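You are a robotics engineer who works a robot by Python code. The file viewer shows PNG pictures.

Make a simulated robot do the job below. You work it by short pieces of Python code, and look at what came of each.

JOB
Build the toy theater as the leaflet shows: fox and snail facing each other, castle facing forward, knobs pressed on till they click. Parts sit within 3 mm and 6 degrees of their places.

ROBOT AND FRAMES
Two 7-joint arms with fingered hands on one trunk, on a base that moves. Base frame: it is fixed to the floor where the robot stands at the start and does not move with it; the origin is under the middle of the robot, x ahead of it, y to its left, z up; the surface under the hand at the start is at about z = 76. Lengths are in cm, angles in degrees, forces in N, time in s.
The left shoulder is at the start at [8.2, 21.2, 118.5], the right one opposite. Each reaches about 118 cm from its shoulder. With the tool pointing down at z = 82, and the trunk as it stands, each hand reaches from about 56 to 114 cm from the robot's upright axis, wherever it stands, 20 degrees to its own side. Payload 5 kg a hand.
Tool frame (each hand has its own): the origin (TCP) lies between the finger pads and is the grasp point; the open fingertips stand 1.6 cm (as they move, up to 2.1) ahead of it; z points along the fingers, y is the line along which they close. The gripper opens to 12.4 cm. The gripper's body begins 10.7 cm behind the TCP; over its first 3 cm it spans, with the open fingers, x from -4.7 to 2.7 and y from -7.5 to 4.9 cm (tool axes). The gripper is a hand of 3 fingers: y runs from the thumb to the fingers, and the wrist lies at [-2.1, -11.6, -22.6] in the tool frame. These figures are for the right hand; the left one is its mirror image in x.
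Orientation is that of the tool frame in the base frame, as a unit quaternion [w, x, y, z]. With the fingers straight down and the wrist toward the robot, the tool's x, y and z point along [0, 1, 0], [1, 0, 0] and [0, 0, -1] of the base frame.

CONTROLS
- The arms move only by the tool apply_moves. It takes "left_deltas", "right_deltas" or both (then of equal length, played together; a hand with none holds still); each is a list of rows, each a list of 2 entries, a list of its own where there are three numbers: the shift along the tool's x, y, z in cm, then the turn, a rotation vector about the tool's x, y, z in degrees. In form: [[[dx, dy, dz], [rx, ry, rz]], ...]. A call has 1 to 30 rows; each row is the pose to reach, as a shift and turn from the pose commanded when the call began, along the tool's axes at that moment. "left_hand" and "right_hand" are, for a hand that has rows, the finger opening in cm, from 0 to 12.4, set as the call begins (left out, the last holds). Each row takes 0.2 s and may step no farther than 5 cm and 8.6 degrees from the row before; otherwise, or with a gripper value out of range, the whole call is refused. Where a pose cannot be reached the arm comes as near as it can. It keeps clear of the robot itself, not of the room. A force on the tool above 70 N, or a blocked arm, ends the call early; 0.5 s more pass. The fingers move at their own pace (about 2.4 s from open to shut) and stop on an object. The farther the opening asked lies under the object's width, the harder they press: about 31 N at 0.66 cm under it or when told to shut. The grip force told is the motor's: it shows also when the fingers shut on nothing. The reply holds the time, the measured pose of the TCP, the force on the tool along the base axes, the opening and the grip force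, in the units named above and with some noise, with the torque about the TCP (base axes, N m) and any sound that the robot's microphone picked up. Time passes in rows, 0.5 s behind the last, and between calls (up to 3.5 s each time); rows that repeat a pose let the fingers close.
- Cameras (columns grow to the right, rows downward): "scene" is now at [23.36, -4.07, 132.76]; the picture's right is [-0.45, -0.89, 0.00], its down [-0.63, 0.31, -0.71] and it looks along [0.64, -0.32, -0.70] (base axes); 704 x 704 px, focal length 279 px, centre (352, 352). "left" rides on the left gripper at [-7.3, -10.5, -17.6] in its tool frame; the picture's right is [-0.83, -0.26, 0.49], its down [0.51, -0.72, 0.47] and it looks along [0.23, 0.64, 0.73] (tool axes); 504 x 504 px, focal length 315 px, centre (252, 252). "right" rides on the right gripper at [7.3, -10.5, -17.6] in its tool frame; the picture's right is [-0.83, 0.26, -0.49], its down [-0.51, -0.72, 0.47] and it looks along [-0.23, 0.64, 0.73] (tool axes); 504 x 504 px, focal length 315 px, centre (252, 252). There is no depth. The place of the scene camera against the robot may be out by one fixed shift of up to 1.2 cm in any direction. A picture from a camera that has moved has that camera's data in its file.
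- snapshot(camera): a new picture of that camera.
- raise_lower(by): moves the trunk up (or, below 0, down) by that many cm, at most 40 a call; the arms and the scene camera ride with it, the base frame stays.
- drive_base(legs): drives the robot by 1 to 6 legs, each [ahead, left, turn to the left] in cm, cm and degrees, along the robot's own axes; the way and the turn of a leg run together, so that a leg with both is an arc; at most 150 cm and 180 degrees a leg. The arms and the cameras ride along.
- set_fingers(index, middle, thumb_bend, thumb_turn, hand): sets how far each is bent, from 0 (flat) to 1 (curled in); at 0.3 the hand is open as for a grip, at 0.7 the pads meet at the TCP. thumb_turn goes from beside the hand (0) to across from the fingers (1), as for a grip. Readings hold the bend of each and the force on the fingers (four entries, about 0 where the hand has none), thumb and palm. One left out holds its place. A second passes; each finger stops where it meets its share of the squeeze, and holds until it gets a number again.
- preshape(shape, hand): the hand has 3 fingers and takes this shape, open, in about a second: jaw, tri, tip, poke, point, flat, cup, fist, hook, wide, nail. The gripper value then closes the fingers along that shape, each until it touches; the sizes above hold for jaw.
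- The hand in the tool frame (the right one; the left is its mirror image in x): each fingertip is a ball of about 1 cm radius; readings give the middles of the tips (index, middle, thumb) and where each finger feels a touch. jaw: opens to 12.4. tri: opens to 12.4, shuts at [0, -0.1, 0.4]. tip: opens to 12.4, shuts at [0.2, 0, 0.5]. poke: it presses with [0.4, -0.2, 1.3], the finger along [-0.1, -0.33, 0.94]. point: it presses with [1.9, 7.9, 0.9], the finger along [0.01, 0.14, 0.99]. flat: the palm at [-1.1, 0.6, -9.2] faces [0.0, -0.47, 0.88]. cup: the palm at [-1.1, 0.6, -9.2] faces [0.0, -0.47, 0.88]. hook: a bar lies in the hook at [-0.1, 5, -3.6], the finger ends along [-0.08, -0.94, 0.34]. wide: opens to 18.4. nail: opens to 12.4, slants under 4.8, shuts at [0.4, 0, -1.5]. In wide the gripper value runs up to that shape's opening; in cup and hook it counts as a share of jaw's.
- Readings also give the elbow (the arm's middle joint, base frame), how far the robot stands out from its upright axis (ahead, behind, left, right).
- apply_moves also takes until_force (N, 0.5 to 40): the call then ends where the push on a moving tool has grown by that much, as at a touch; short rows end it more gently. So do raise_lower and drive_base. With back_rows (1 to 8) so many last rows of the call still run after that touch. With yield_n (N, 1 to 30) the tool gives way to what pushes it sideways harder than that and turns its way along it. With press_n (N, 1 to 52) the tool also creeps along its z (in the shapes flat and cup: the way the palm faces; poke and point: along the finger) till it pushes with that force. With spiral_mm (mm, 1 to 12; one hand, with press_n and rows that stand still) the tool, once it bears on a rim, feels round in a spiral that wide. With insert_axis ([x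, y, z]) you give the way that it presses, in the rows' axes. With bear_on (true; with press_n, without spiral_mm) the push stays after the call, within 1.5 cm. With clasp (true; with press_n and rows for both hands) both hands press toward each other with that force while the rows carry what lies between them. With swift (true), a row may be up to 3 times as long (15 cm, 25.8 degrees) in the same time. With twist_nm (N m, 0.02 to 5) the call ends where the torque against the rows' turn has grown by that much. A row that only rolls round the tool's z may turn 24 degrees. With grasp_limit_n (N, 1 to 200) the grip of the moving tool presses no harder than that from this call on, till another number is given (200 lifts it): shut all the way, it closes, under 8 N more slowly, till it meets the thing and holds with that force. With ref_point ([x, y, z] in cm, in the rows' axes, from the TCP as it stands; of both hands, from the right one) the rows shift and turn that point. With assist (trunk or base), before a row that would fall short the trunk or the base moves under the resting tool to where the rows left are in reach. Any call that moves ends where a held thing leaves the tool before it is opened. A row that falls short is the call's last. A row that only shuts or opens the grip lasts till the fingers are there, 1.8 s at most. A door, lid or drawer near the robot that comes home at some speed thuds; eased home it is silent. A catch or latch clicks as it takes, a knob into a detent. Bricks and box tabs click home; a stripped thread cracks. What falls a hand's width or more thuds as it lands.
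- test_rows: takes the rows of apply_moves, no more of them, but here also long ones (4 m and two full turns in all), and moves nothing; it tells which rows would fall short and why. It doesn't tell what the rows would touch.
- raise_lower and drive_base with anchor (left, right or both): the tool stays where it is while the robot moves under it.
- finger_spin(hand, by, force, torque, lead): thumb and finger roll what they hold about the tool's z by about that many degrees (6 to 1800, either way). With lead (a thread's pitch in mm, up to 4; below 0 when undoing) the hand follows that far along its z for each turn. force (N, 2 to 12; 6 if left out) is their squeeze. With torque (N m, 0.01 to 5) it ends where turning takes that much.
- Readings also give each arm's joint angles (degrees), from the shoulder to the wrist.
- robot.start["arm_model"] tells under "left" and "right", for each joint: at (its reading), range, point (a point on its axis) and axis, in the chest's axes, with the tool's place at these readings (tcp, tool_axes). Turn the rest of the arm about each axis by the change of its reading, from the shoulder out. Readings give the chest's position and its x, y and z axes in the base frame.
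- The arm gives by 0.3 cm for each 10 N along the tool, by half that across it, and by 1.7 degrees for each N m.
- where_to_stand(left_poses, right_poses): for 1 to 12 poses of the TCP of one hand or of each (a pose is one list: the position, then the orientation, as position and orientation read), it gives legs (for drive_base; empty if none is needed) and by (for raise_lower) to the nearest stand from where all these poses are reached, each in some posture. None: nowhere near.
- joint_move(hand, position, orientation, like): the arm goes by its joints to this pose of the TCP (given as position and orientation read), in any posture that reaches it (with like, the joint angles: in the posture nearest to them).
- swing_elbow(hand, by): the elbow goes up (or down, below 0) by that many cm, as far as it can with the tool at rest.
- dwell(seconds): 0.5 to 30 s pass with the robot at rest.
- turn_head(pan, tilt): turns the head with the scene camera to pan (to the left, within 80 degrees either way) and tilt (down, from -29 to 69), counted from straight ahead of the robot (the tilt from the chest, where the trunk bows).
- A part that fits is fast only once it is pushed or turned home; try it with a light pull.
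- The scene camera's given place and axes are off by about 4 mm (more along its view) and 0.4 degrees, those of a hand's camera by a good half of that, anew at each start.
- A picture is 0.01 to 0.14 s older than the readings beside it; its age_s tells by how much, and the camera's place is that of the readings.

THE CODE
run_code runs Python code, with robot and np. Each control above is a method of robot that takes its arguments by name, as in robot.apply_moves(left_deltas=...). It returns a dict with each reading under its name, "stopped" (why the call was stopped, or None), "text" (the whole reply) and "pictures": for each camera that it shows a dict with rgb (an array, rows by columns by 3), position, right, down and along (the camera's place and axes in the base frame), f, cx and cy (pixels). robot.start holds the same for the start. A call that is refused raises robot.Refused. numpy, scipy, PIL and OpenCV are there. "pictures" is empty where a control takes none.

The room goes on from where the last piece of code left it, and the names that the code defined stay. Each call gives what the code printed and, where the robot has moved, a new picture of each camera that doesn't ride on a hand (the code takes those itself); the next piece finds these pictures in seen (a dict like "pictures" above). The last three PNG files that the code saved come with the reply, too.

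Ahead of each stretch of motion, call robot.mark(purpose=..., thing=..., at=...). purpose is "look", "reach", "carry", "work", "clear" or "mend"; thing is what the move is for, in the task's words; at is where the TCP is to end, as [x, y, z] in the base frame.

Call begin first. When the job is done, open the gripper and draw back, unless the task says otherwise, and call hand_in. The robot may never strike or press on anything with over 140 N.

Request:
begin()

```text
The code runs in /workdir/runs/start0.
t: 0.0
left_position: [78.8, 0.02, 103.56]
left_orientation: [0.001, 0.707, 0.707, 0.001]
left_contact_force: [-0.1, -0.6, 0.1]
left_ft_torque: [-0.04, 0.0, -0.02]
left_finger_gap: 12.36
left_grasp_force: 0.0
left_shape: jaw
left_bend: [0.3, 0.3, 0.3, 0.97]
left_finger forces: [0.0, 0.1, 0.0, 0.0, 0.0, 0.0]
left_fingertips: [[-0.82, 7.1, 0.38], [1.63, 7.1, 0.51], [0.0, -7.21, 0.14]]
left_joint angles: [87.2, 9.9, -34.0, 103.6, 20.3, -113.3, 38.8]
left_elbow: [49.27, 27.53, 94.78]
right_position: [48.92, -48.51, 101.22]
right_orientation: [0.0, 0.707, 0.707, 0.0]
right_contact_force: [-0.1, 0.2, 0.1]
right_ft_torque: [0.02, 0.01, 0.01]
right_finger_gap: 12.36
right_grasp_force: 0.0
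right_shape: jaw
right_bend: [0.3, 0.3, 0.3, 0.97]
right_finger forces: [0.0, 0.0, 0.0, 0.0, 0.1, 0.0]
right_fingertips: [[0.84, 7.1, 0.39], [-1.55, 7.24, 0.47], [-0.05, -7.14, 0.2]]
right_joint angles: [34.6, 146.7, -37.7, 135.2, 56.3, -1.8, 75.1]
right_elbow: [8.72, -49.46, 157.35]
trunk travel left (down, up): [-37.9, 18.4]
robot x, y, heading: [0.22, -0.26, -0.1]
stands out: [88.5, 27.7, 35.4, 60.2]
chest position: [6.57, -0.06, 119.55]
chest axes: [[0.8573, 0.0, -0.5148], [0.0, 1.0, 0.0], [0.5148, 0.0, 0.8573]]
head pan, tilt: [-26.5, 44.7]
at 0 s; pictures: scene
```

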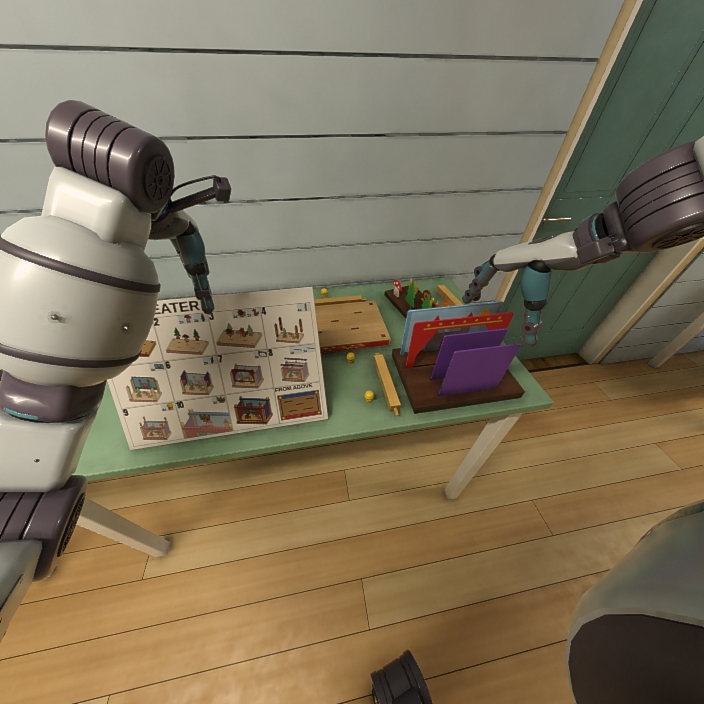

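```python
from PIL import Image
import os, json
print(robot.start.keys())
print(robot.start['arm_model'])
def save(p,name,scale=1,crop=None):
    im=Image.fromarray(p['rgb'])
    if crop: im=im.crop(crop)
    if scale!=1: im=im.resize((int(im.width*scale),int(im.height*scale)),Image.LANCZOS)
    im.save(name)
P={}
for c in ['scene','left','right']:
    r=robot.snapshot(camera=c)
    p=r['pictures'][c]; P[c]=p
    print(c,{k:v for k,v in p.items() if k!='rgb'})
save(P['left'],'l.png',2);save(P['right'],'r.png',2);save(P['scene'],'s.png',3,(90,260,570,480))
```

```text
dict_keys(['stopped', 'text', 't', 'left_position', 'left_orientation', 'left_contact_force', 'left_ft_torque', 'left_finger_gap', 'left_grasp_force', 'left_shape', 'left_bend', 'left_finger forces', 'left_fingertips', 'left_joint angles', 'left_elbow', 'right_position', 'right_orientation', 'right_contact_force', 'right_ft_torque', 'right_finger_gap', 'right_grasp_force', 'right_shape', 'right_bend', 'right_finger forces', 'right_fingertips', 'right_joint angles', 'right_elbow', 'trunk travel left (down, up)', 'robot x, y, heading', 'stands out', 'chest position', 'chest axes', 'head pan, tilt', 'pictures', 'arm_model'])
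{'left': {'at': [87.24, 9.87, -34.0, 103.58, 20.3, -113.34, 38.83], 'range': [[-66.0, 170.0], [-23.0, 147.0], [-147.0, 147.0], [2.0, 144.0], [-164.0, 164.0], [-115.0, 115.0], [-172.0, 172.0]], 'point': [[2.0, 12.79, 0.0], [2.0, 21.17, 0.0], [16.12, 23.63, -0.68], [49.56, 27.39, 0.68], [51.71, 19.39, 12.68], [48.74, 2.1, 37.05], [53.84, 2.1, 34.99]], 'axis': [[0.0, -1.0, 0.0], [0.0482, 0.0, 0.9988], [-0.9841, -0.1714, 0.0475], [0.115, -0.8168, -0.5653], [0.0991, 0.5757, -0.8116], [-0.2351, -0.779, -0.5813], [-0.927, 0.0, 0.375]], 'slides': [False, False, False, False, False, False, False], 'tcp': [70.27, -0.03, 23.68], 'tool_axes': [[-0.0001, 1.0, 0.0], [0.8574, 0.0001, 0.5147], [0.5147, 0.0, -0.8574]]}, 'right': {'at': [34.59, 146.68, -37.69, 135.23, 56.28, -1.8, 75.14], 'range': [[-66.0, 170.0], [-23.0, 147.0], [-147.0, 147.0], [2.0, 144.0], [-164.0, 164.0], [-115.0, 115.0], [-172.0, 172.0]], 'point': [[2.0, -12.8, 0.0], [2.0, -21.17, 0.0], [-4.81, -29.06, 9.87], [-17.67, -49.29, 33.53], [-3.58, -51.55, 30.53], [24.34, -50.65, 19.51], [29.44, -50.65, 17.46]], 'axis': [[0.0, -1.0, 0.0], [-0.8233, 0.0, -0.5677], [-0.4743, -0.5494, 0.6879], [0.2565, 0.6612, 0.705], [0.9298, 0.0303, -0.3667], [0.3618, -0.2564, 0.8963], [0.9273, -0.0001, -0.3744]], 'slides': [False, False, False, False, False, False, False], 'tcp': [45.88, -48.51, 6.15], 'tool_axes': [[0.0001, 1.0, 0.0], [0.857, -0.0001, 0.5153], [0.5153, -0.0001, -0.857]]}}
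scene {'position': array([ 23.36,  -4.07, 132.76]), 'right': array([-0.4468, -0.8946,  0.    ]), 'down': array([-0.6296,  0.3145, -0.7104]), 'along': array([ 0.6355, -0.3174, -0.7038]), 'f': 278.8, 'cx': 352.0, 'cy': 352.0, 'age_s': 0.046}
left {'position': array([ 68.39,  -7.4 , 121.19]), 'right': array([-0.2621, -0.8301, -0.4921]), 'down': array([-0.7222,  0.5069, -0.4705]), 'along': array([ 0.6401,  0.2322, -0.7324]), 'f': 314.9, 'cx': 252.0, 'cy': 252.0, 'age_s': 0.028}
right {'position': array([ 38.48, -41.21, 118.76]), 'right': array([ 0.2601, -0.8301,  0.4931]), 'down': array([-0.7213, -0.5066, -0.4723]), 'along': array([ 0.6419, -0.2329, -0.7306]), 'f': 314.9, 'cx': 252.0, 'cy': 252.0, 'age_s': 0.041}
at 0 s; pictures: l.png, r.png, s.png
```

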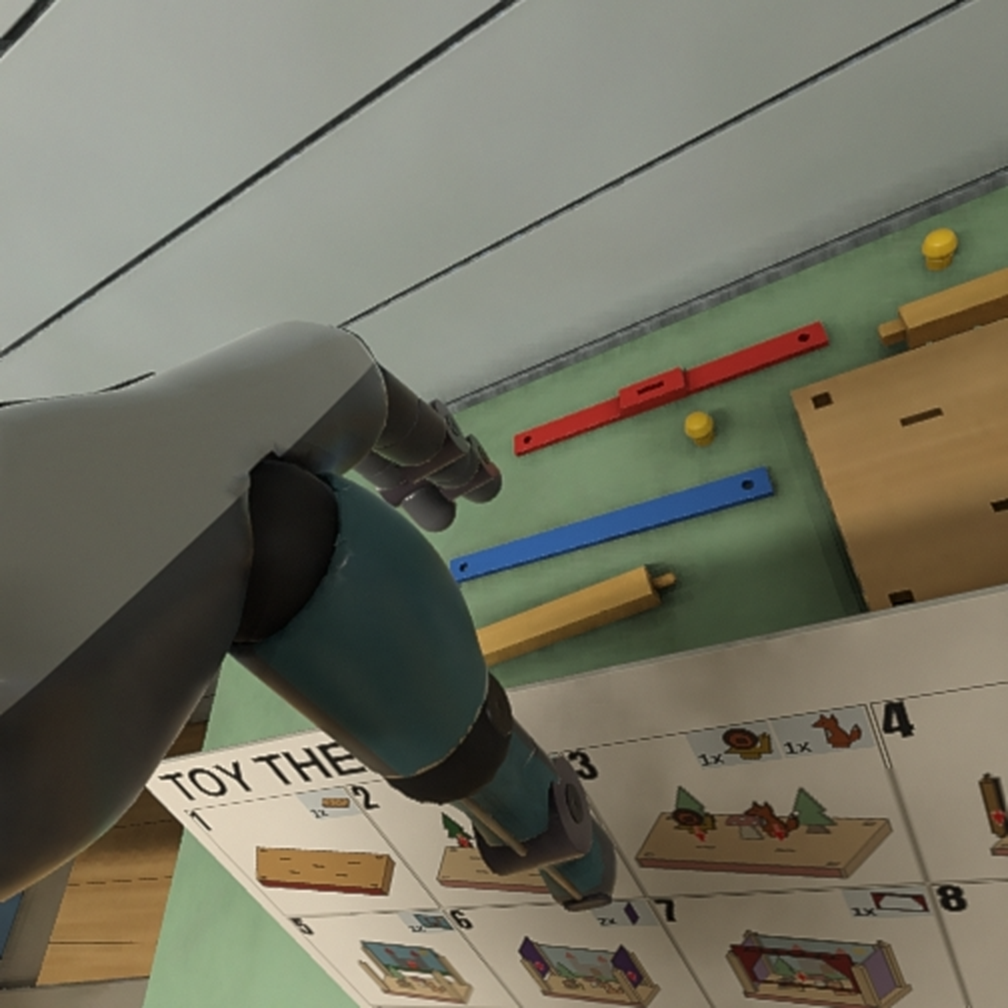

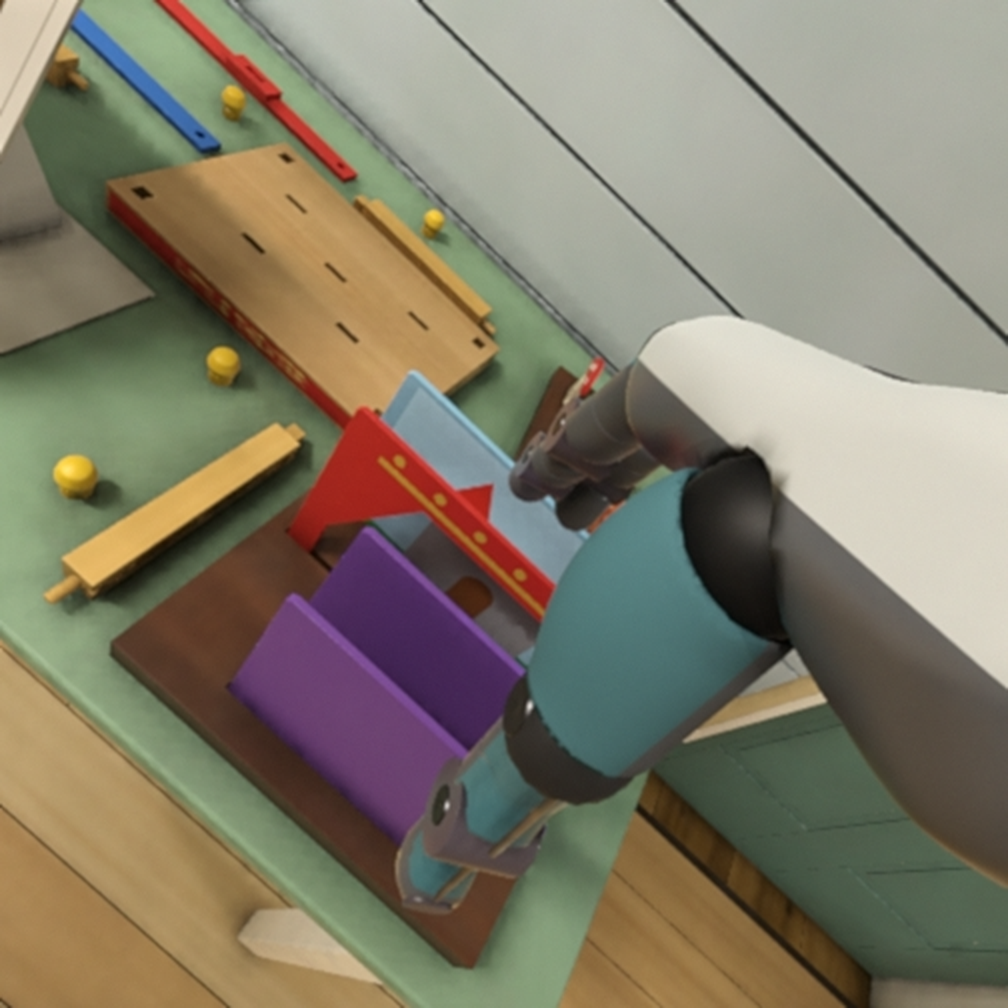

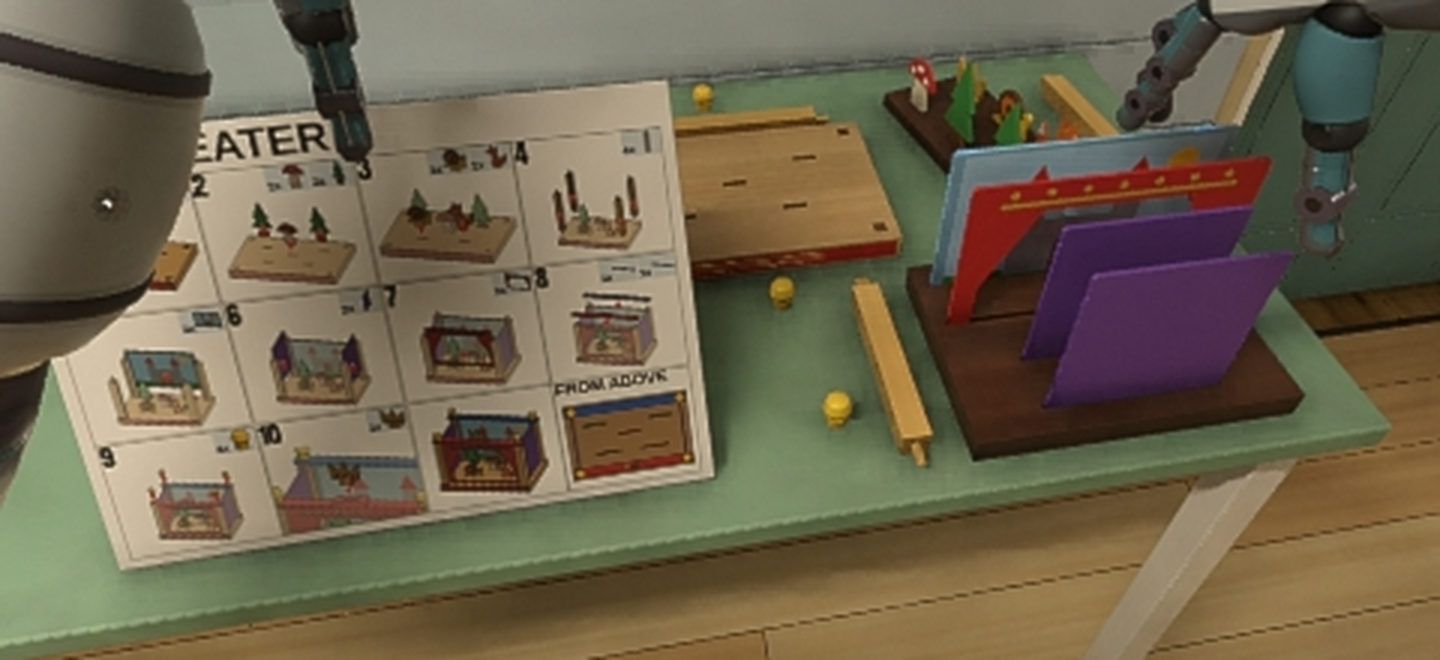

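```python
import cv2, time
from scipy.spatial.transform import Rotation as Rot
np.set_printoptions(precision=2,suppress=True,linewidth=160)
def ray(p,u,v):
    d=np.array(p['along'])+np.array(p['right'])*(u-p['cx'])/p['f']+np.array(p['down'])*(v-p['cy'])/p['f']
    return d/np.linalg.norm(d)
def bp(p,u,v,z):
    d=ray(p,u,v); o=np.array(p['position']); return o+d*(z-o[2])/d[2]
def proj(p,X):
    X=np.asarray(X,float); d=X-np.array(p['position'])
    zz=d@np.array(p['along'])
    return np.stack([p['cx']+p['f']*(d@np.array(p['right']))/zz, p['cy']+p['f']*(d@np.array(p['down']))/zz],-1)
def tri(obs):
    A=np.zeros((3,3));b=np.zeros(3)
    for p,u,v in obs:
        d=ray(p,u,v);M=np.eye(3)-np.outer(d,d);A+=M;b+=M@np.array(p['position'])
    X=np.linalg.solve(A,b)
    return X,[np.round(proj(p,X)-[u,v],1) for p,u,v in obs]
def warp(p,O,U,V,w,h,s):
    # plane image: pixel (i,j) -> O+U*i/s+V*j/s
    i,j=np.meshgrid(np.arange(int(w*s)),np.arange(int(h*s)))
    X=np.array(O,float)+np.array(U,float)*(i[...,None]/s)+np.array(V,float)*(j[...,None]/s)
    uv=proj(p,X).astype(np.float32)
    return cv2.remap(p['rgb'],uv[...,0]-0.5,uv[...,1]-0.5,cv2.INTER_CUBIC)
def top(p,z,x0,x1,y0,y1,s,name=None,grid=5):
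    im=warp(p,[x1,y1,z],[0,-1,0],[-1,0,0],y1-y0,x1-x0,s).copy()
    if grid:
        for x in np.arange(np.ceil(x0/grid)*grid,x1,grid):
            j=int(round((x1-x)*s)); cv2.line(im,(0,j),(8,j),(255,255,255),1); cv2.putText(im,'%g'%x,(10,j+4),0,0.4,(255,255,255),1)
            for y in np.arange(np.ceil(y0/grid)*grid,y1,grid):
                i=int(round((y1-y)*s)); cv2.drawMarker(im,(i,j),(255,255,255),0,5,1)
        for y in np.arange(np.ceil(y0/grid)*grid,y1,grid):
            i=int(round((y1-y)*s)); cv2.line(im,(i,0),(i,8),(255,255,255),1); cv2.putText(im,'%g'%y,(i-10,20),0,0.4,(255,255,255),1)
    if name: Image.fromarray(im).save(name)
    return im
top(P['scene'],76,30,115,-75,35,11,'a.png')
top(P['left'],76,30,115,-75,35,11,'b.png')
top(P['right'],76,30,115,-75,35,11,'c.png')
```

```text
at 0 s; pictures: a.png, b.png, c.png
```

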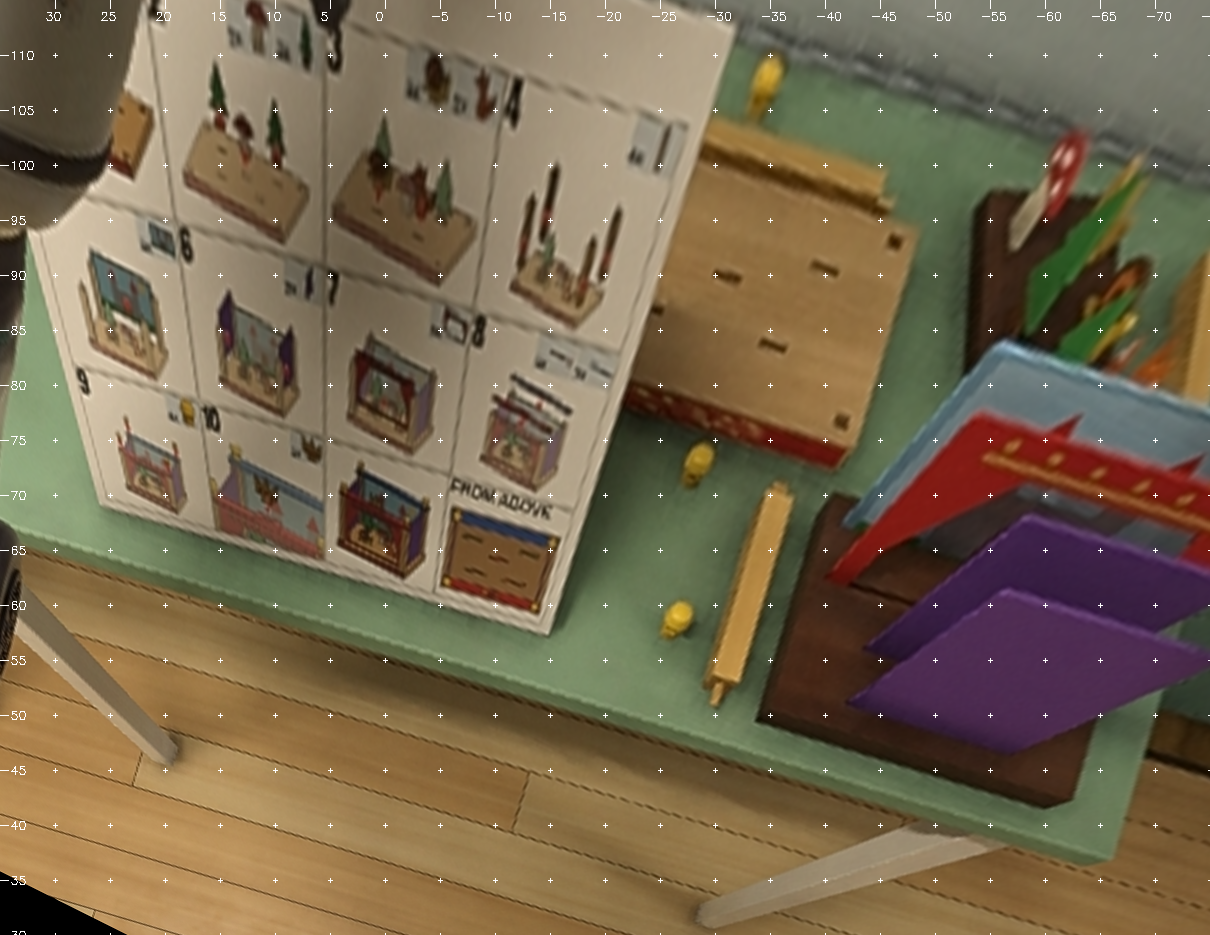

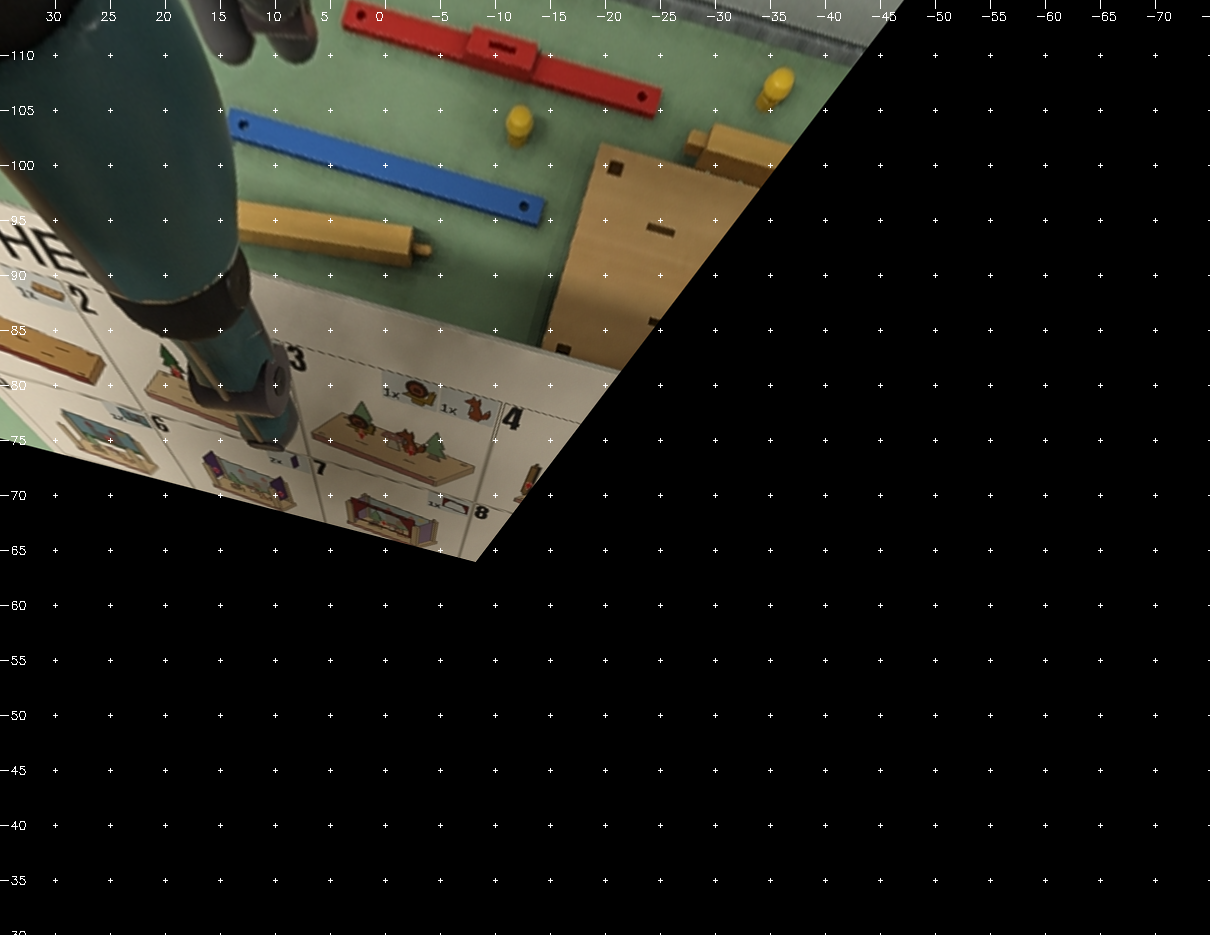

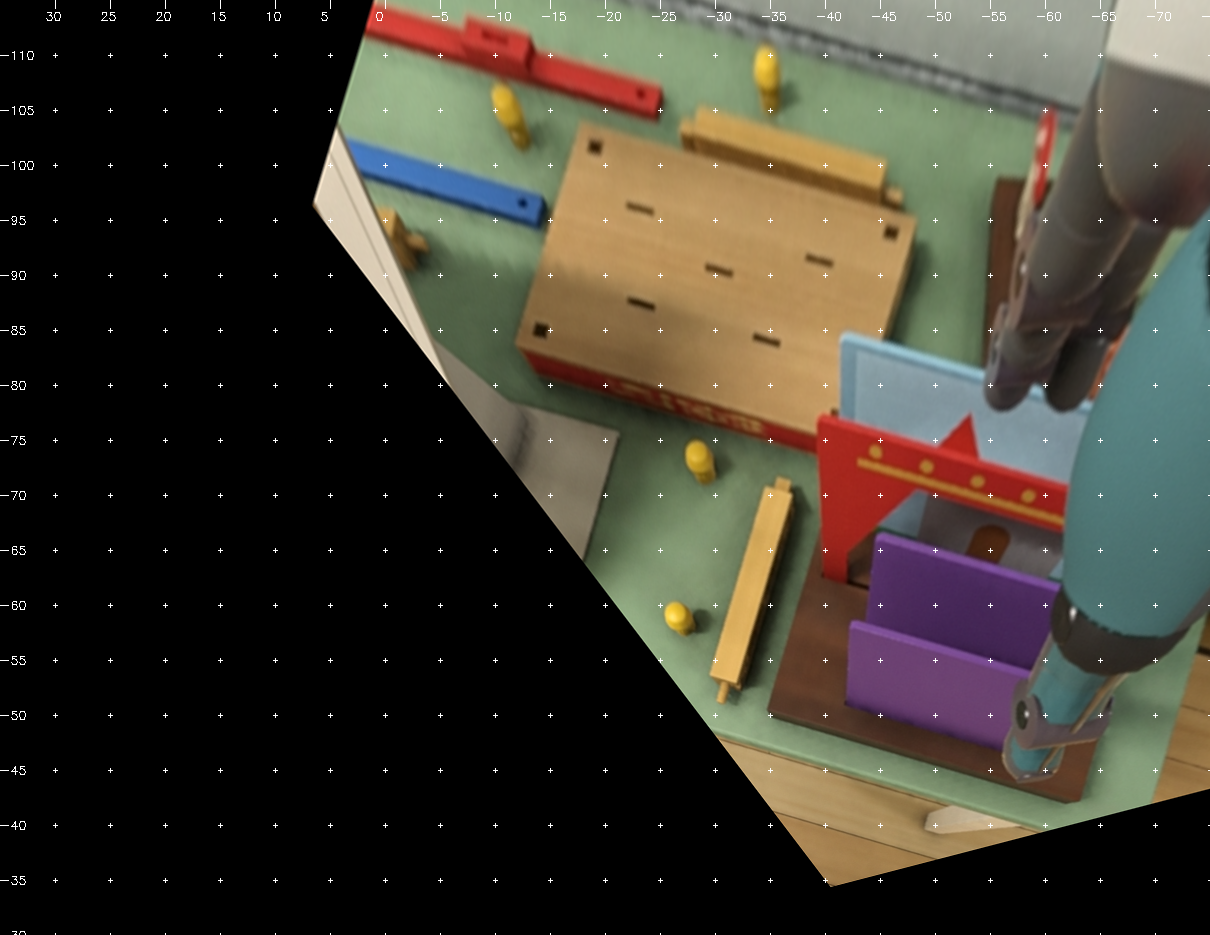

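```python
def snap(c,n=6):
    ps=[robot.snapshot(camera=c)['pictures'][c] for _ in range(n)]
    p=dict(ps[-1]); p['rgb']=np.clip(np.mean([q['rgb'].astype(float) for q in ps],0)+0.5,0,255).astype(np.uint8)
    for k in ['position','right','down','along']:
        p[k]=np.mean([q[k] for q in ps],0)
    return p
S0=snap('scene',10);L0=snap('left',10);R0=snap('right',10)
save(S0,'a.png',6,(105,280,335,455))
save(L0,'b.png',3,(60,290,504,504))
save(S0,'c.png',8,(375,265,535,420))
print(robot.snapshot(camera='scene')['text'])
```

```text
taken
at 0 s; pictures: a.png, b.png, c.png
```

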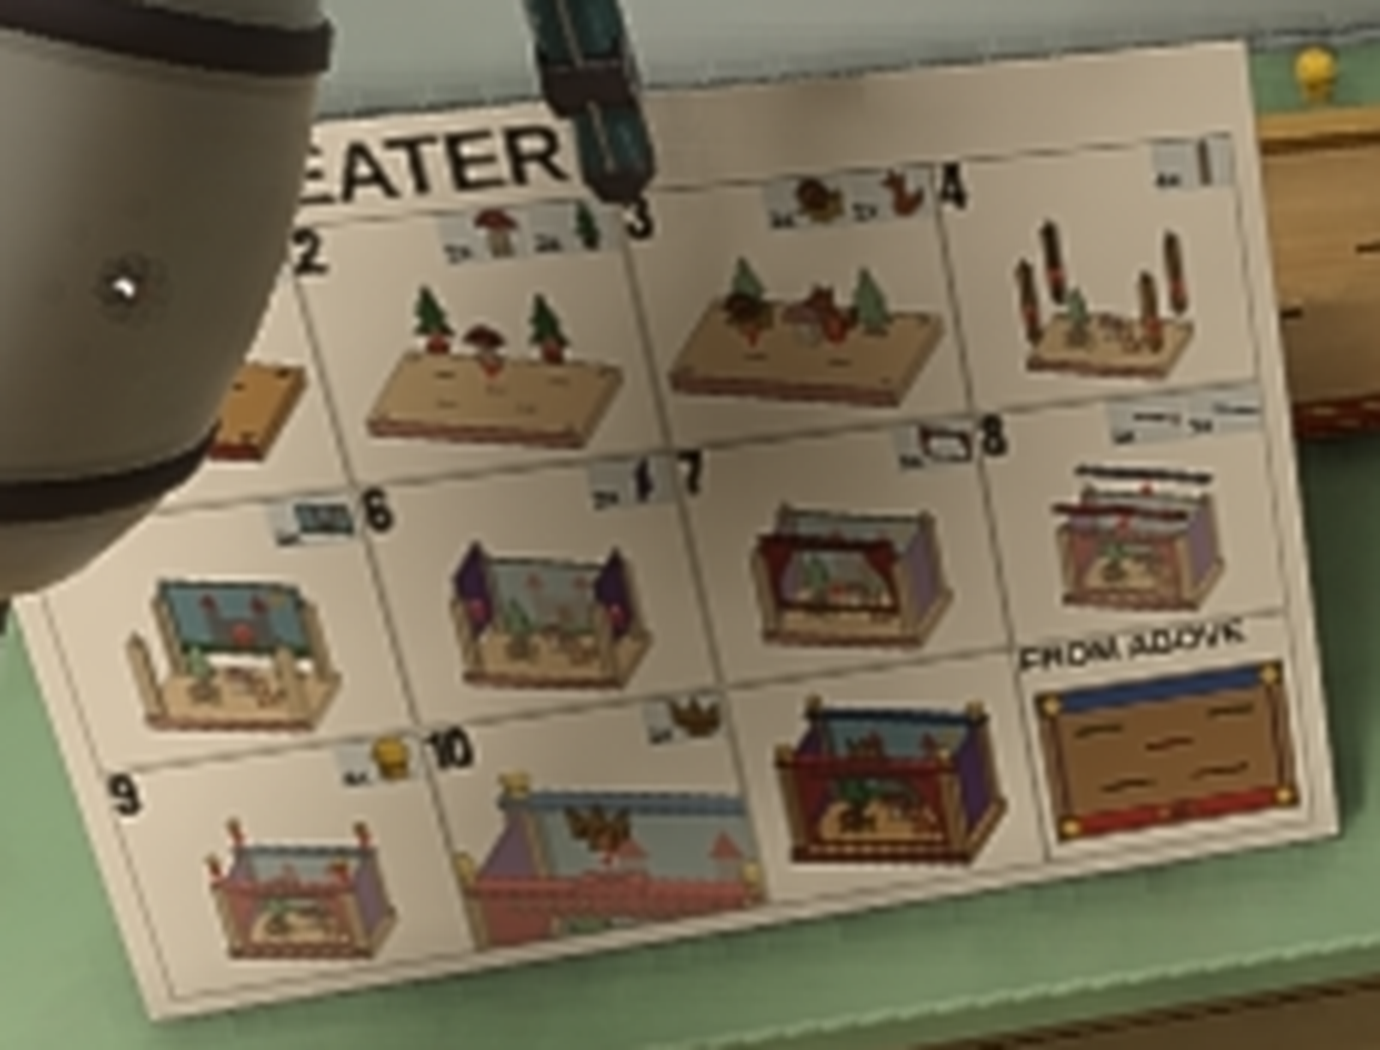

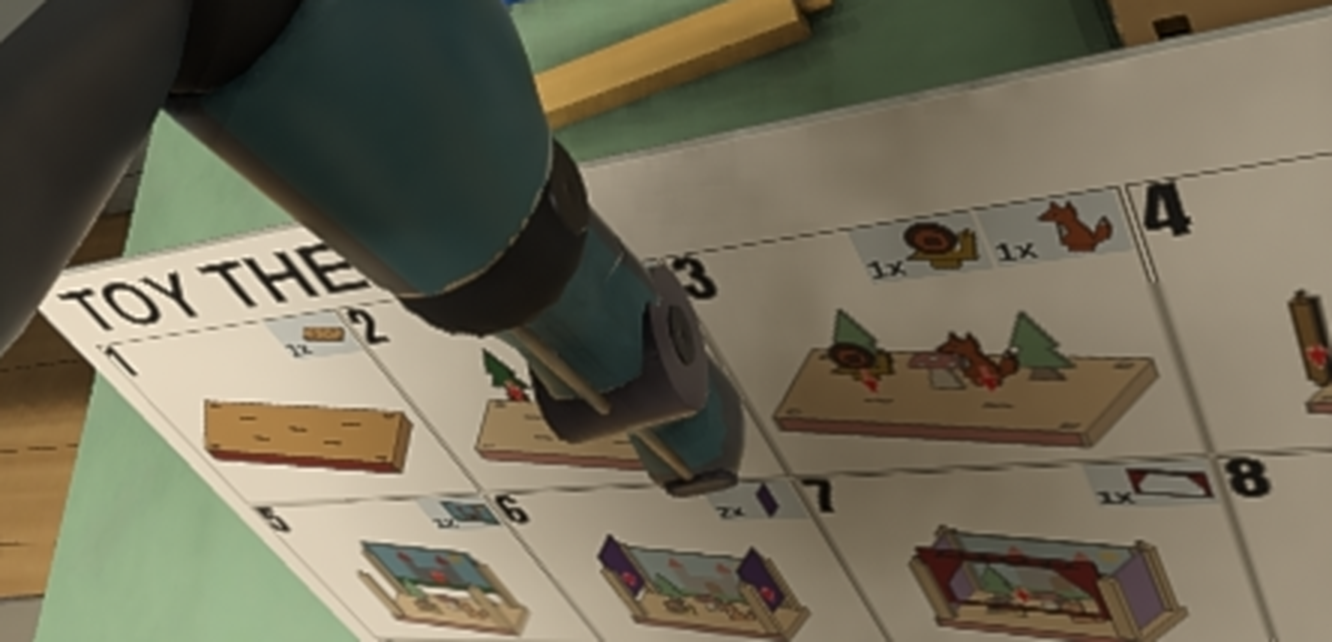

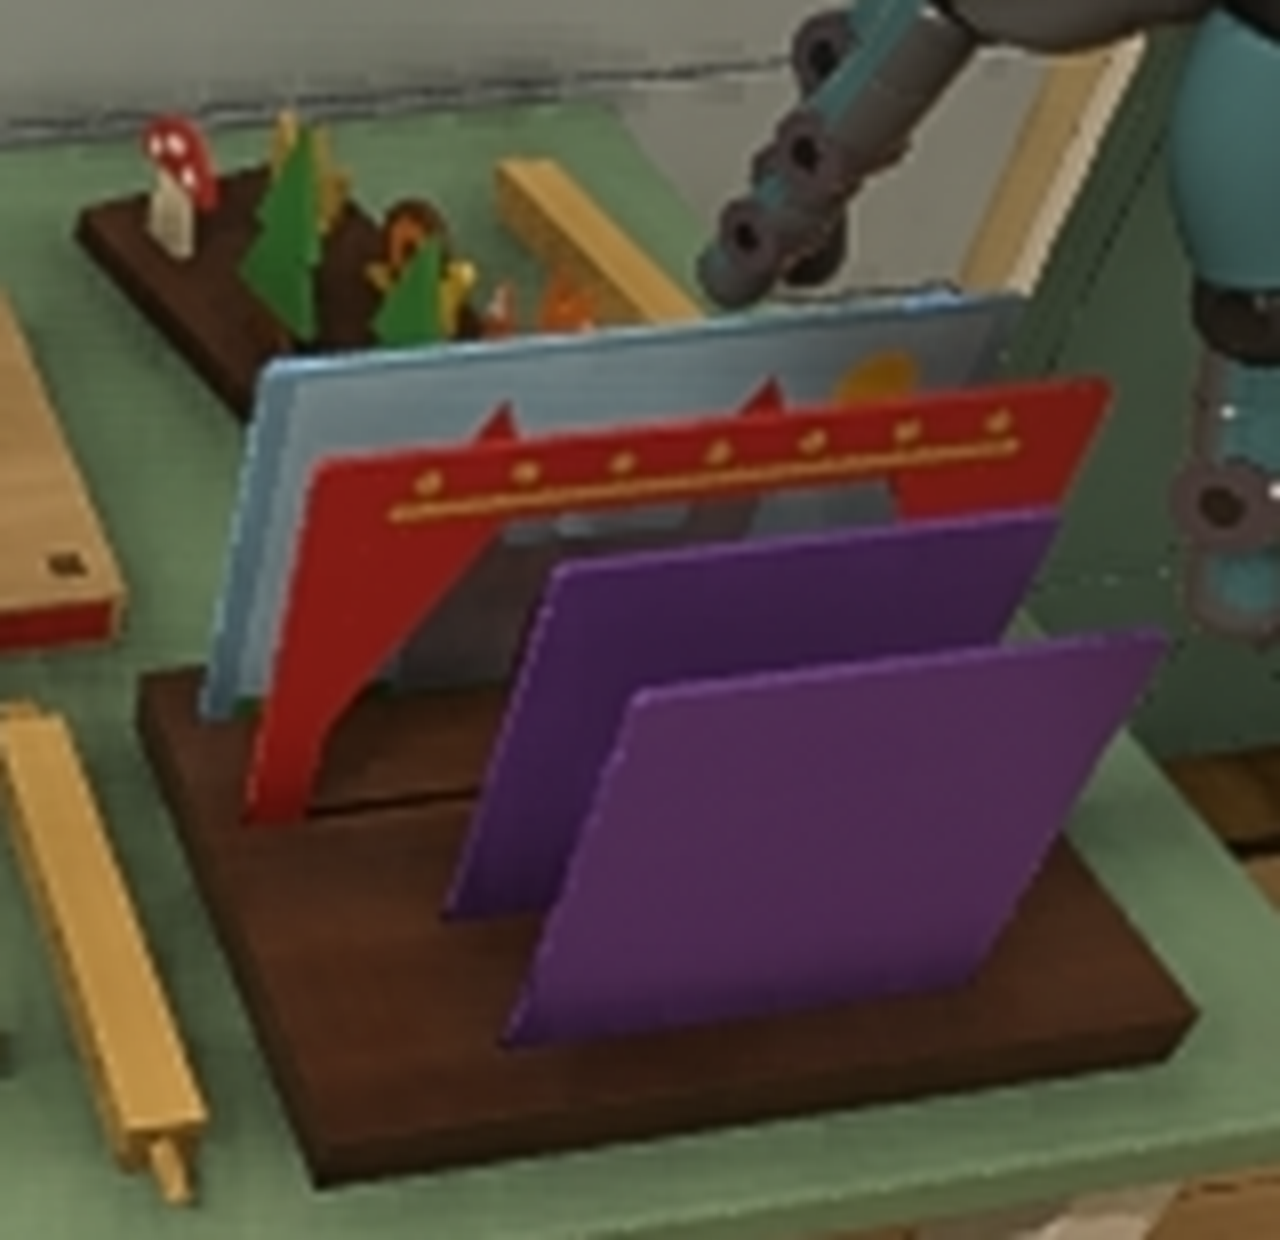

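```python
def zoom(p,u0,v0,u1,v1,s,name=None,marks=None,step=10,gain=1.0):
    im=cv2.resize(p['rgb'][v0:v1,u0:u1],None,fx=s,fy=s,interpolation=cv2.INTER_CUBIC)
    im=np.clip(im.astype(float)*gain,0,255).astype(np.uint8)
    for u in range(int(np.ceil(u0/step)*step),u1,step):
        i=int((u-u0)*s); cv2.line(im,(i,0),(i,7),(255,255,255),1); cv2.putText(im,str(u),(i-12,19),0,0.38,(255,255,255),1)
    for v in range(int(np.ceil(v0/step)*step),v1,step):
        j=int((v-v0)*s); cv2.line(im,(0,j),(7,j),(255,255,255),1); cv2.putText(im,str(v),(9,j+4),0,0.38,(255,255,255),1)
    if marks is not None:
        for m in marks:
            cv2.drawMarker(im,(int(round((m[0]-u0)*s)),int(round((m[1]-v0)*s))),(0,255,255),0,9,1)
    if name: Image.fromarray(im).save(name)
    return im
zoom(L0,215,100,504,345,4.5,'a.png');zoom(R0,0,0,280,320,4,'b.png');zoom(S0,305,275,425,425,8,'c.png')
```

```text
at 0 s; pictures: a.png, b.png, c.png
```

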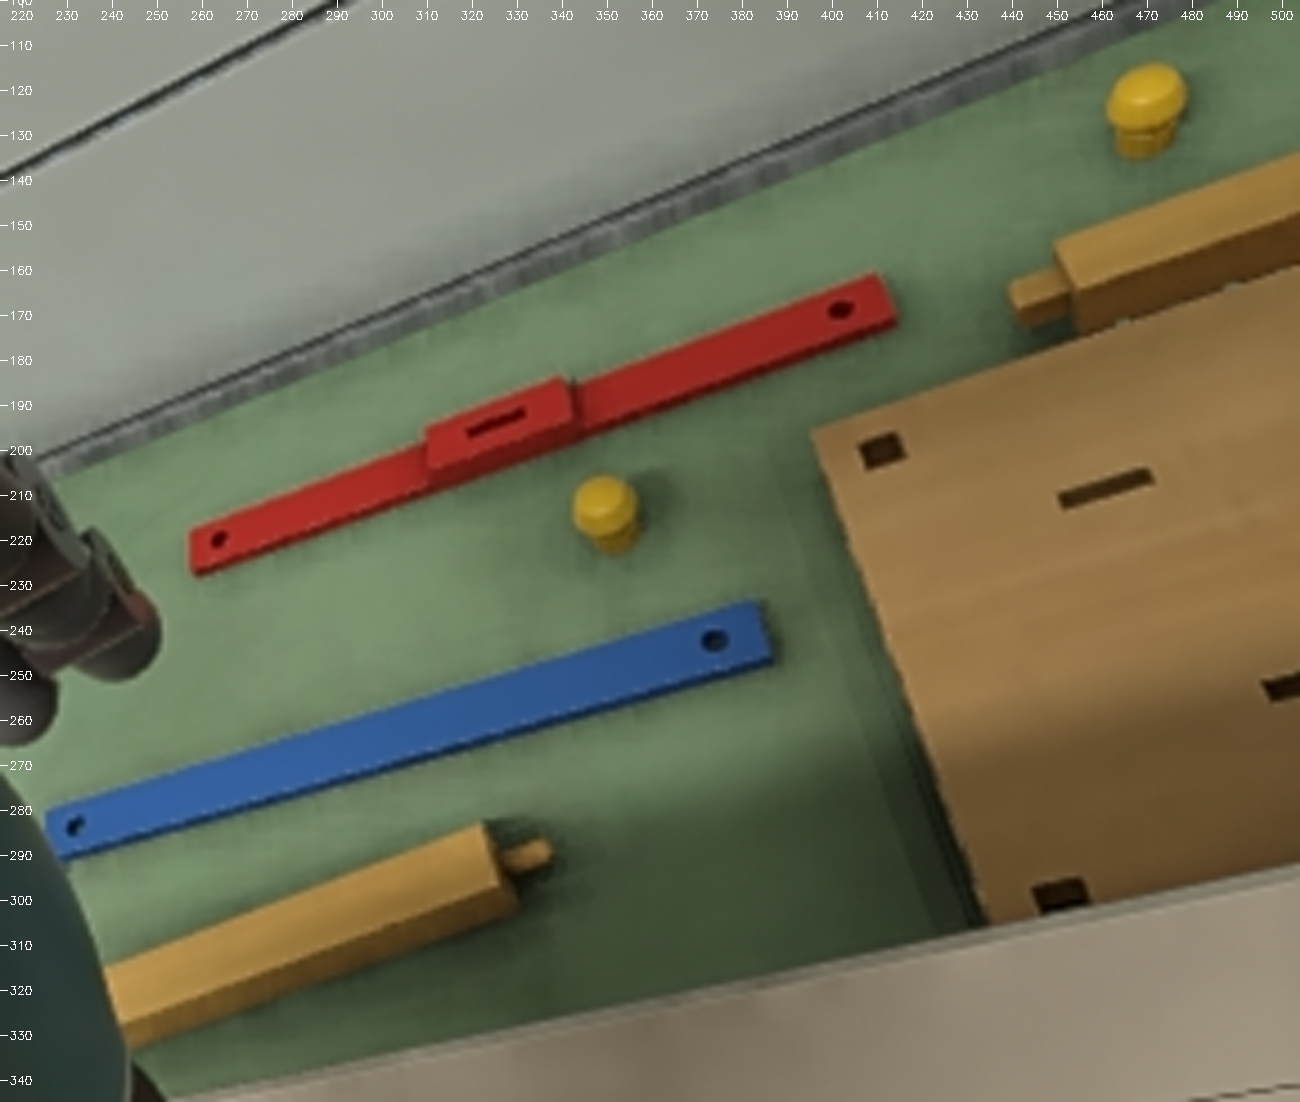

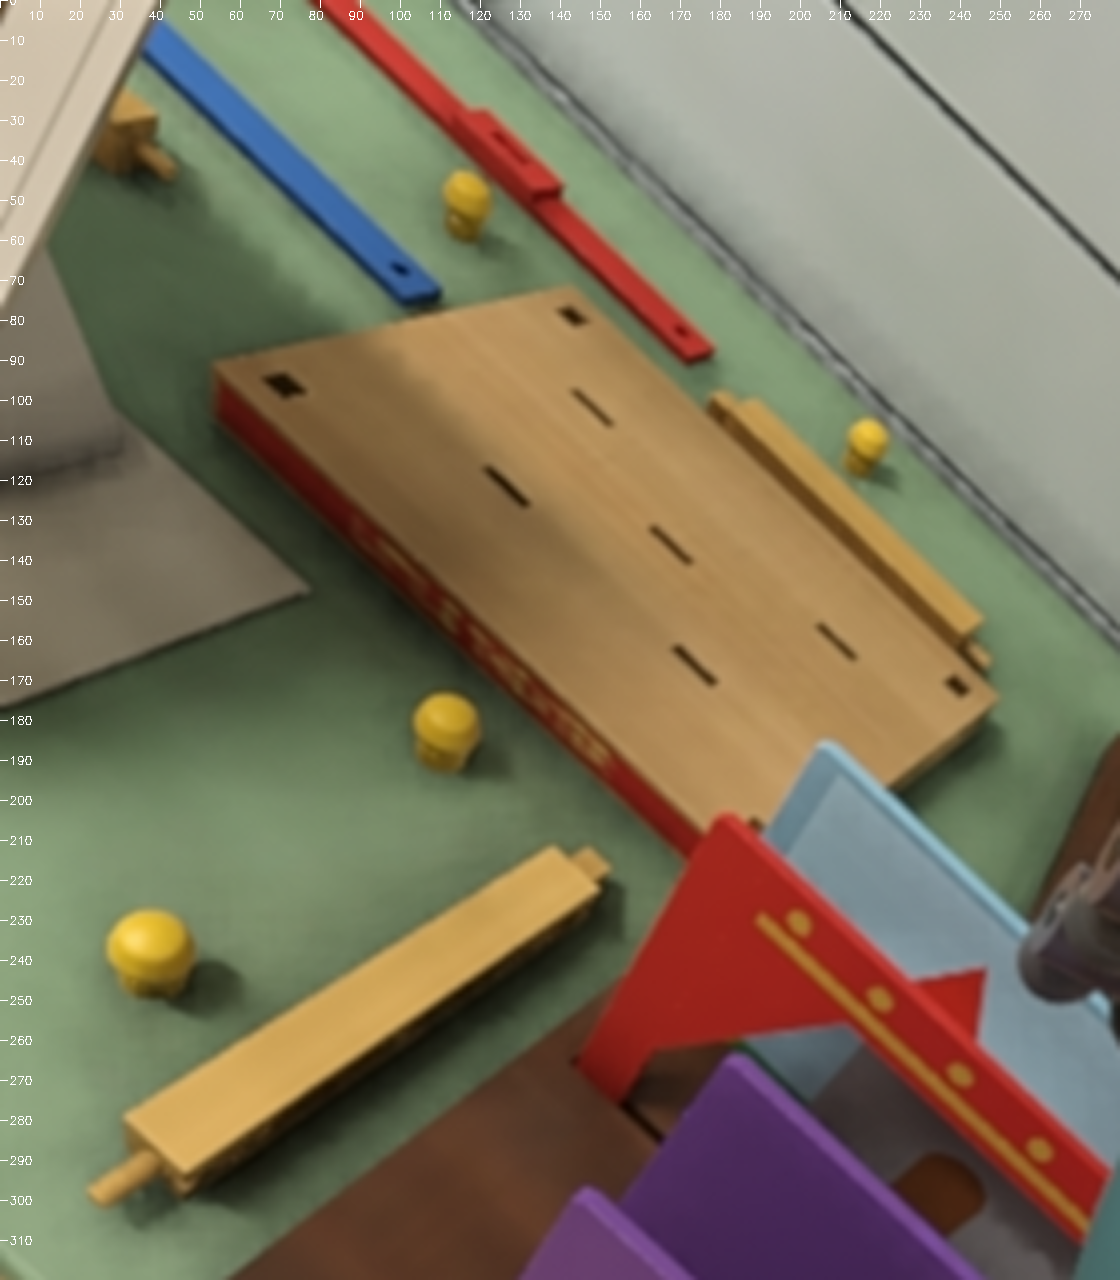

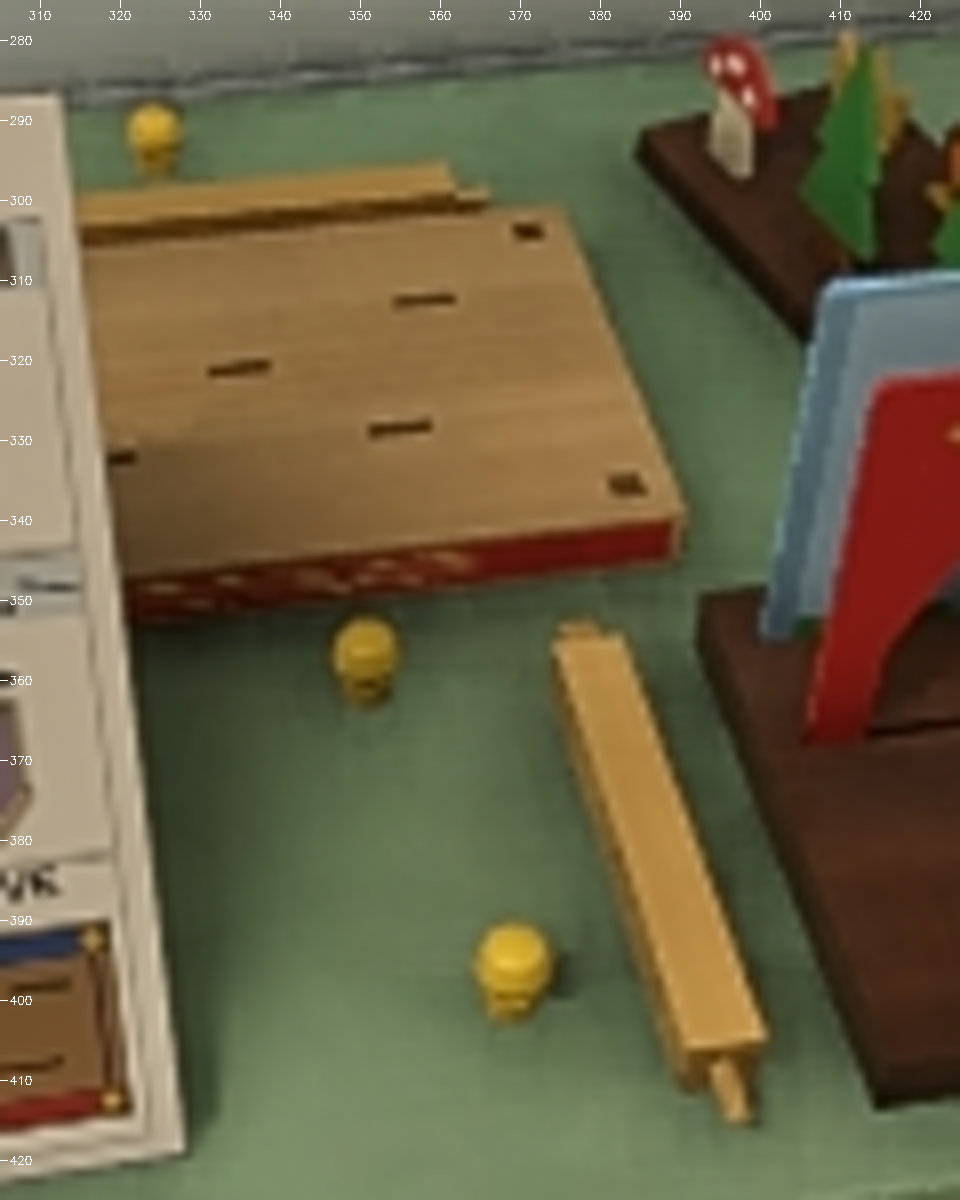

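```python
def T(name,obs):
    X,e=tri(obs); print(name,X,e); return X
T('sockBL',[(L0,411,200),(R0,143,79)])
T('sockFL',[(L0,451,298.7),(R0,71,96.3)])
T('slotBL',[(L0,460.8,208.3),(R0,148,102)])
T('sockBR',[(S0,371,303.8),(R0,239.3,171.3)])
T('slotBR',[(S0,358,312.5),(R0,209.2,160.4)])
T('slotM',[(S0,335,321),(R0,167.8,136.3)])
T('slotFR',[(S0,355,328.6),(R0,173.6,166.4)])
T('redholeR',[(L0,401.8,168.8),(R0,170.4,82.8)])
T('blueholeR',[(L0,373.8,242.3),(R0,100,67.3)])
T('knobA',[(L0,349.7,212.5),(R0,116.7,48)])
T('knobB',[(L0,470,121.3),(R0,217,110),(S0,324.2,291)])
T('knobC',[(R0,111.6,180),(S0,350.7,356)])
T('knobD',[(R0,37.6,236.5),(S0,369.2,395)])
T('crownslot',[(L0,325.3,194),(R0,127.5,37)])
T('pinL',[(L0,336.5,289.3),(R0,43.3,42.7)])
T('pinF',[(S0,397.3,414.3),(R0,24,299)])
T('postF c1',[(S0,391,406),(R0,31,279)])
T('postF c2',[(S0,400.7,404.8),(R0,46.5,293.3)])
T('postF c3',[(S0,374.2,355.5),(R0,138.5,211.3)])
T('postF c4',[(S0,383,354),(R0,150.3,221.7)])
T('sky TL',[(S0,408.5,310.3),(R0,206.5,185.5)])
T('red TL',[(S0,414.5,322.5),(R0,181.5,203.5)])
T('red BL',[(S0,405.7,368),(R0,144.5,265.5)])
T('pur2 TL',[(S0,444.7,335.5),(R0,184,263.5)])
T('pur1 TL',[(S0,454.7,351.3),(R0,146.5,297)])
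T('leaf 4',[(S0,105+935/6,280+163/6),(L0,60+1125/3,290+185/3)])
T('leaf 8',[(S0,105+977/6,280+416/6),(L0,60+1213/3,290+455/3)])
T('leaf 7',[(S0,105+674/6,280+452/6),(L0,60+787/3,290+477/3)])
T('leaf 6',[(S0,105+357/6,280+487/6),(L0,60+487/3,290+493/3)])
for nm,p,u,v in [('sockBL',L0,411,200),('sockFL',L0,451,298.7),('sockBL',R0,143,79),('sockFL',R0,71,96.3),('sockBR',R0,239.3,171.3),('sockBR',S0,371,303.8),('sockFR',S0,383.3,335.6)]:
    print(nm,bp(p,u,v,78.3))
print('leaflet bottom',bp(S0,328,419,76),bp(S0,130.7,450,76))
```

```text
sockBL [ 98.15 -20.25  78.35] [array([-0. , -0.1]), array([-0.1,  0.1])]
sockFL [ 82.43 -15.68  78.44] [array([-0.1,  0.7]), array([ 0.6, -0.1])]
slotBL [ 92.8  -24.14  78.39] [array([-0., -0.]), array([0., 0.])]
sockBR [ 92.32 -45.8   76.95] [array([-0.1, -0.7]), array([-0.7,  0.9])]
slotBR [ 89.89 -39.48  76.92] [array([-0.1, -0.6]), array([-0.6,  0.9])]
slotM [ 88.84 -30.65  77.13] [array([-0.1, -0.5]), array([-0.4,  0.7])]
slotFR [ 82.89 -34.79  76.89] [array([-0.2, -0.5]), array([-0.5,  0.8])]
redholeR [106.18 -23.28  76.18] [array([-0. , -0.2]), array([-0.1,  0.1])]
blueholeR [ 96.2  -12.6   76.22] [array([-0. , -0.3]), array([-0.2,  0.1])]
knobA [102.57 -12.11  77.8 ] [array([-0. , -0.4]), array([-0.3,  0.1])]
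knobB [106.38 -34.7   77.23] [array([-2.5,  1.4]), array([-0.7, -0. ]), array([ 1.2, -0.6])]
knobC [ 73.16 -28.49  76.33] [array([-0.2,  0.5]), array([-0.1, -0.3])]
knobD [ 58.91 -26.62  76.16] [array([0., 0.]), array([-0.,  0.])]
crownslot [109.91 -10.61  76.94] [array([-0. , -0.3]), array([-0.3,  0.1])]
pinL [91.95 -4.15 76.71] [array([ 0.2, -1.2]), array([-1.1,  0.1])]
pinF [ 51.48 -30.22  75.28] [array([0. , 0.1]), array([ 0.1, -0.1])]
postF c1 [ 53.54 -29.61  76.45] [array([0., 0.]), array([ 0.1, -0. ])]
postF c2 [ 52.88 -31.97  76.28] [array([0., 0.]), array([ 0.1, -0. ])]
postF c3 [ 70.5  -34.62  76.22] [array([-0.2, -0.4]), array([-0.4,  0.8])]
postF c4 [ 69.71 -37.03  76.47] [array([-0.2, -0.5]), array([-0.4,  0.9])]
sky TL [ 67.2  -41.44  91.94] [array([-0.1, -0.5]), array([-0.5,  0.9])]
red TL [ 62.81 -40.13  91.7 ] [array([-0.2, -0.4]), array([-0.4,  0.8])]
red BL [ 62.49 -39.9   76.23] [array([-0.3, -0.4]), array([-0.3,  0.9])]
pur2 TL [ 56.12 -43.51  91.6 ] [array([-0.3, -0.5]), array([-0.5,  1.1])]
pur1 TL [ 51.1  -41.99  91.68] [array([-0.2, -0.3]), array([-0.3,  0.8])]
leaf 4 [73.22 -8.7  99.48] [array([ 1.8, -0.5]), array([-6.2,  2.6])]
leaf 8 [69.03 -7.46 91.75] [array([ 2. , -0.6]), array([-6.3,  1.9])]
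leaf 7 [71.82  2.41 91.7 ] [array([1.9, 0. ]), array([-4.2,  0.8])]
leaf 6 [74.49 12.04 91.81] [array([2.7, 0.6]), array([-4.9,  0.4])]
sockBL [ 98.17 -20.25  78.3 ]
sockFL [ 82.54 -15.77  78.3 ]
sockBL [ 98.25 -20.23  78.3 ]
sockFL [ 82.49 -15.56  78.3 ]
sockBR [ 90.95 -45.68  78.3 ]
sockBR [ 90.28 -44.63  78.3 ]
sockFR [ 74.56 -39.96  78.3 ]
leaflet bottom [ 57.28 -14.77  76.  ] [69.13 25.89 76.  ]
at 0 s; pictures: none, as the robot has not moved
```

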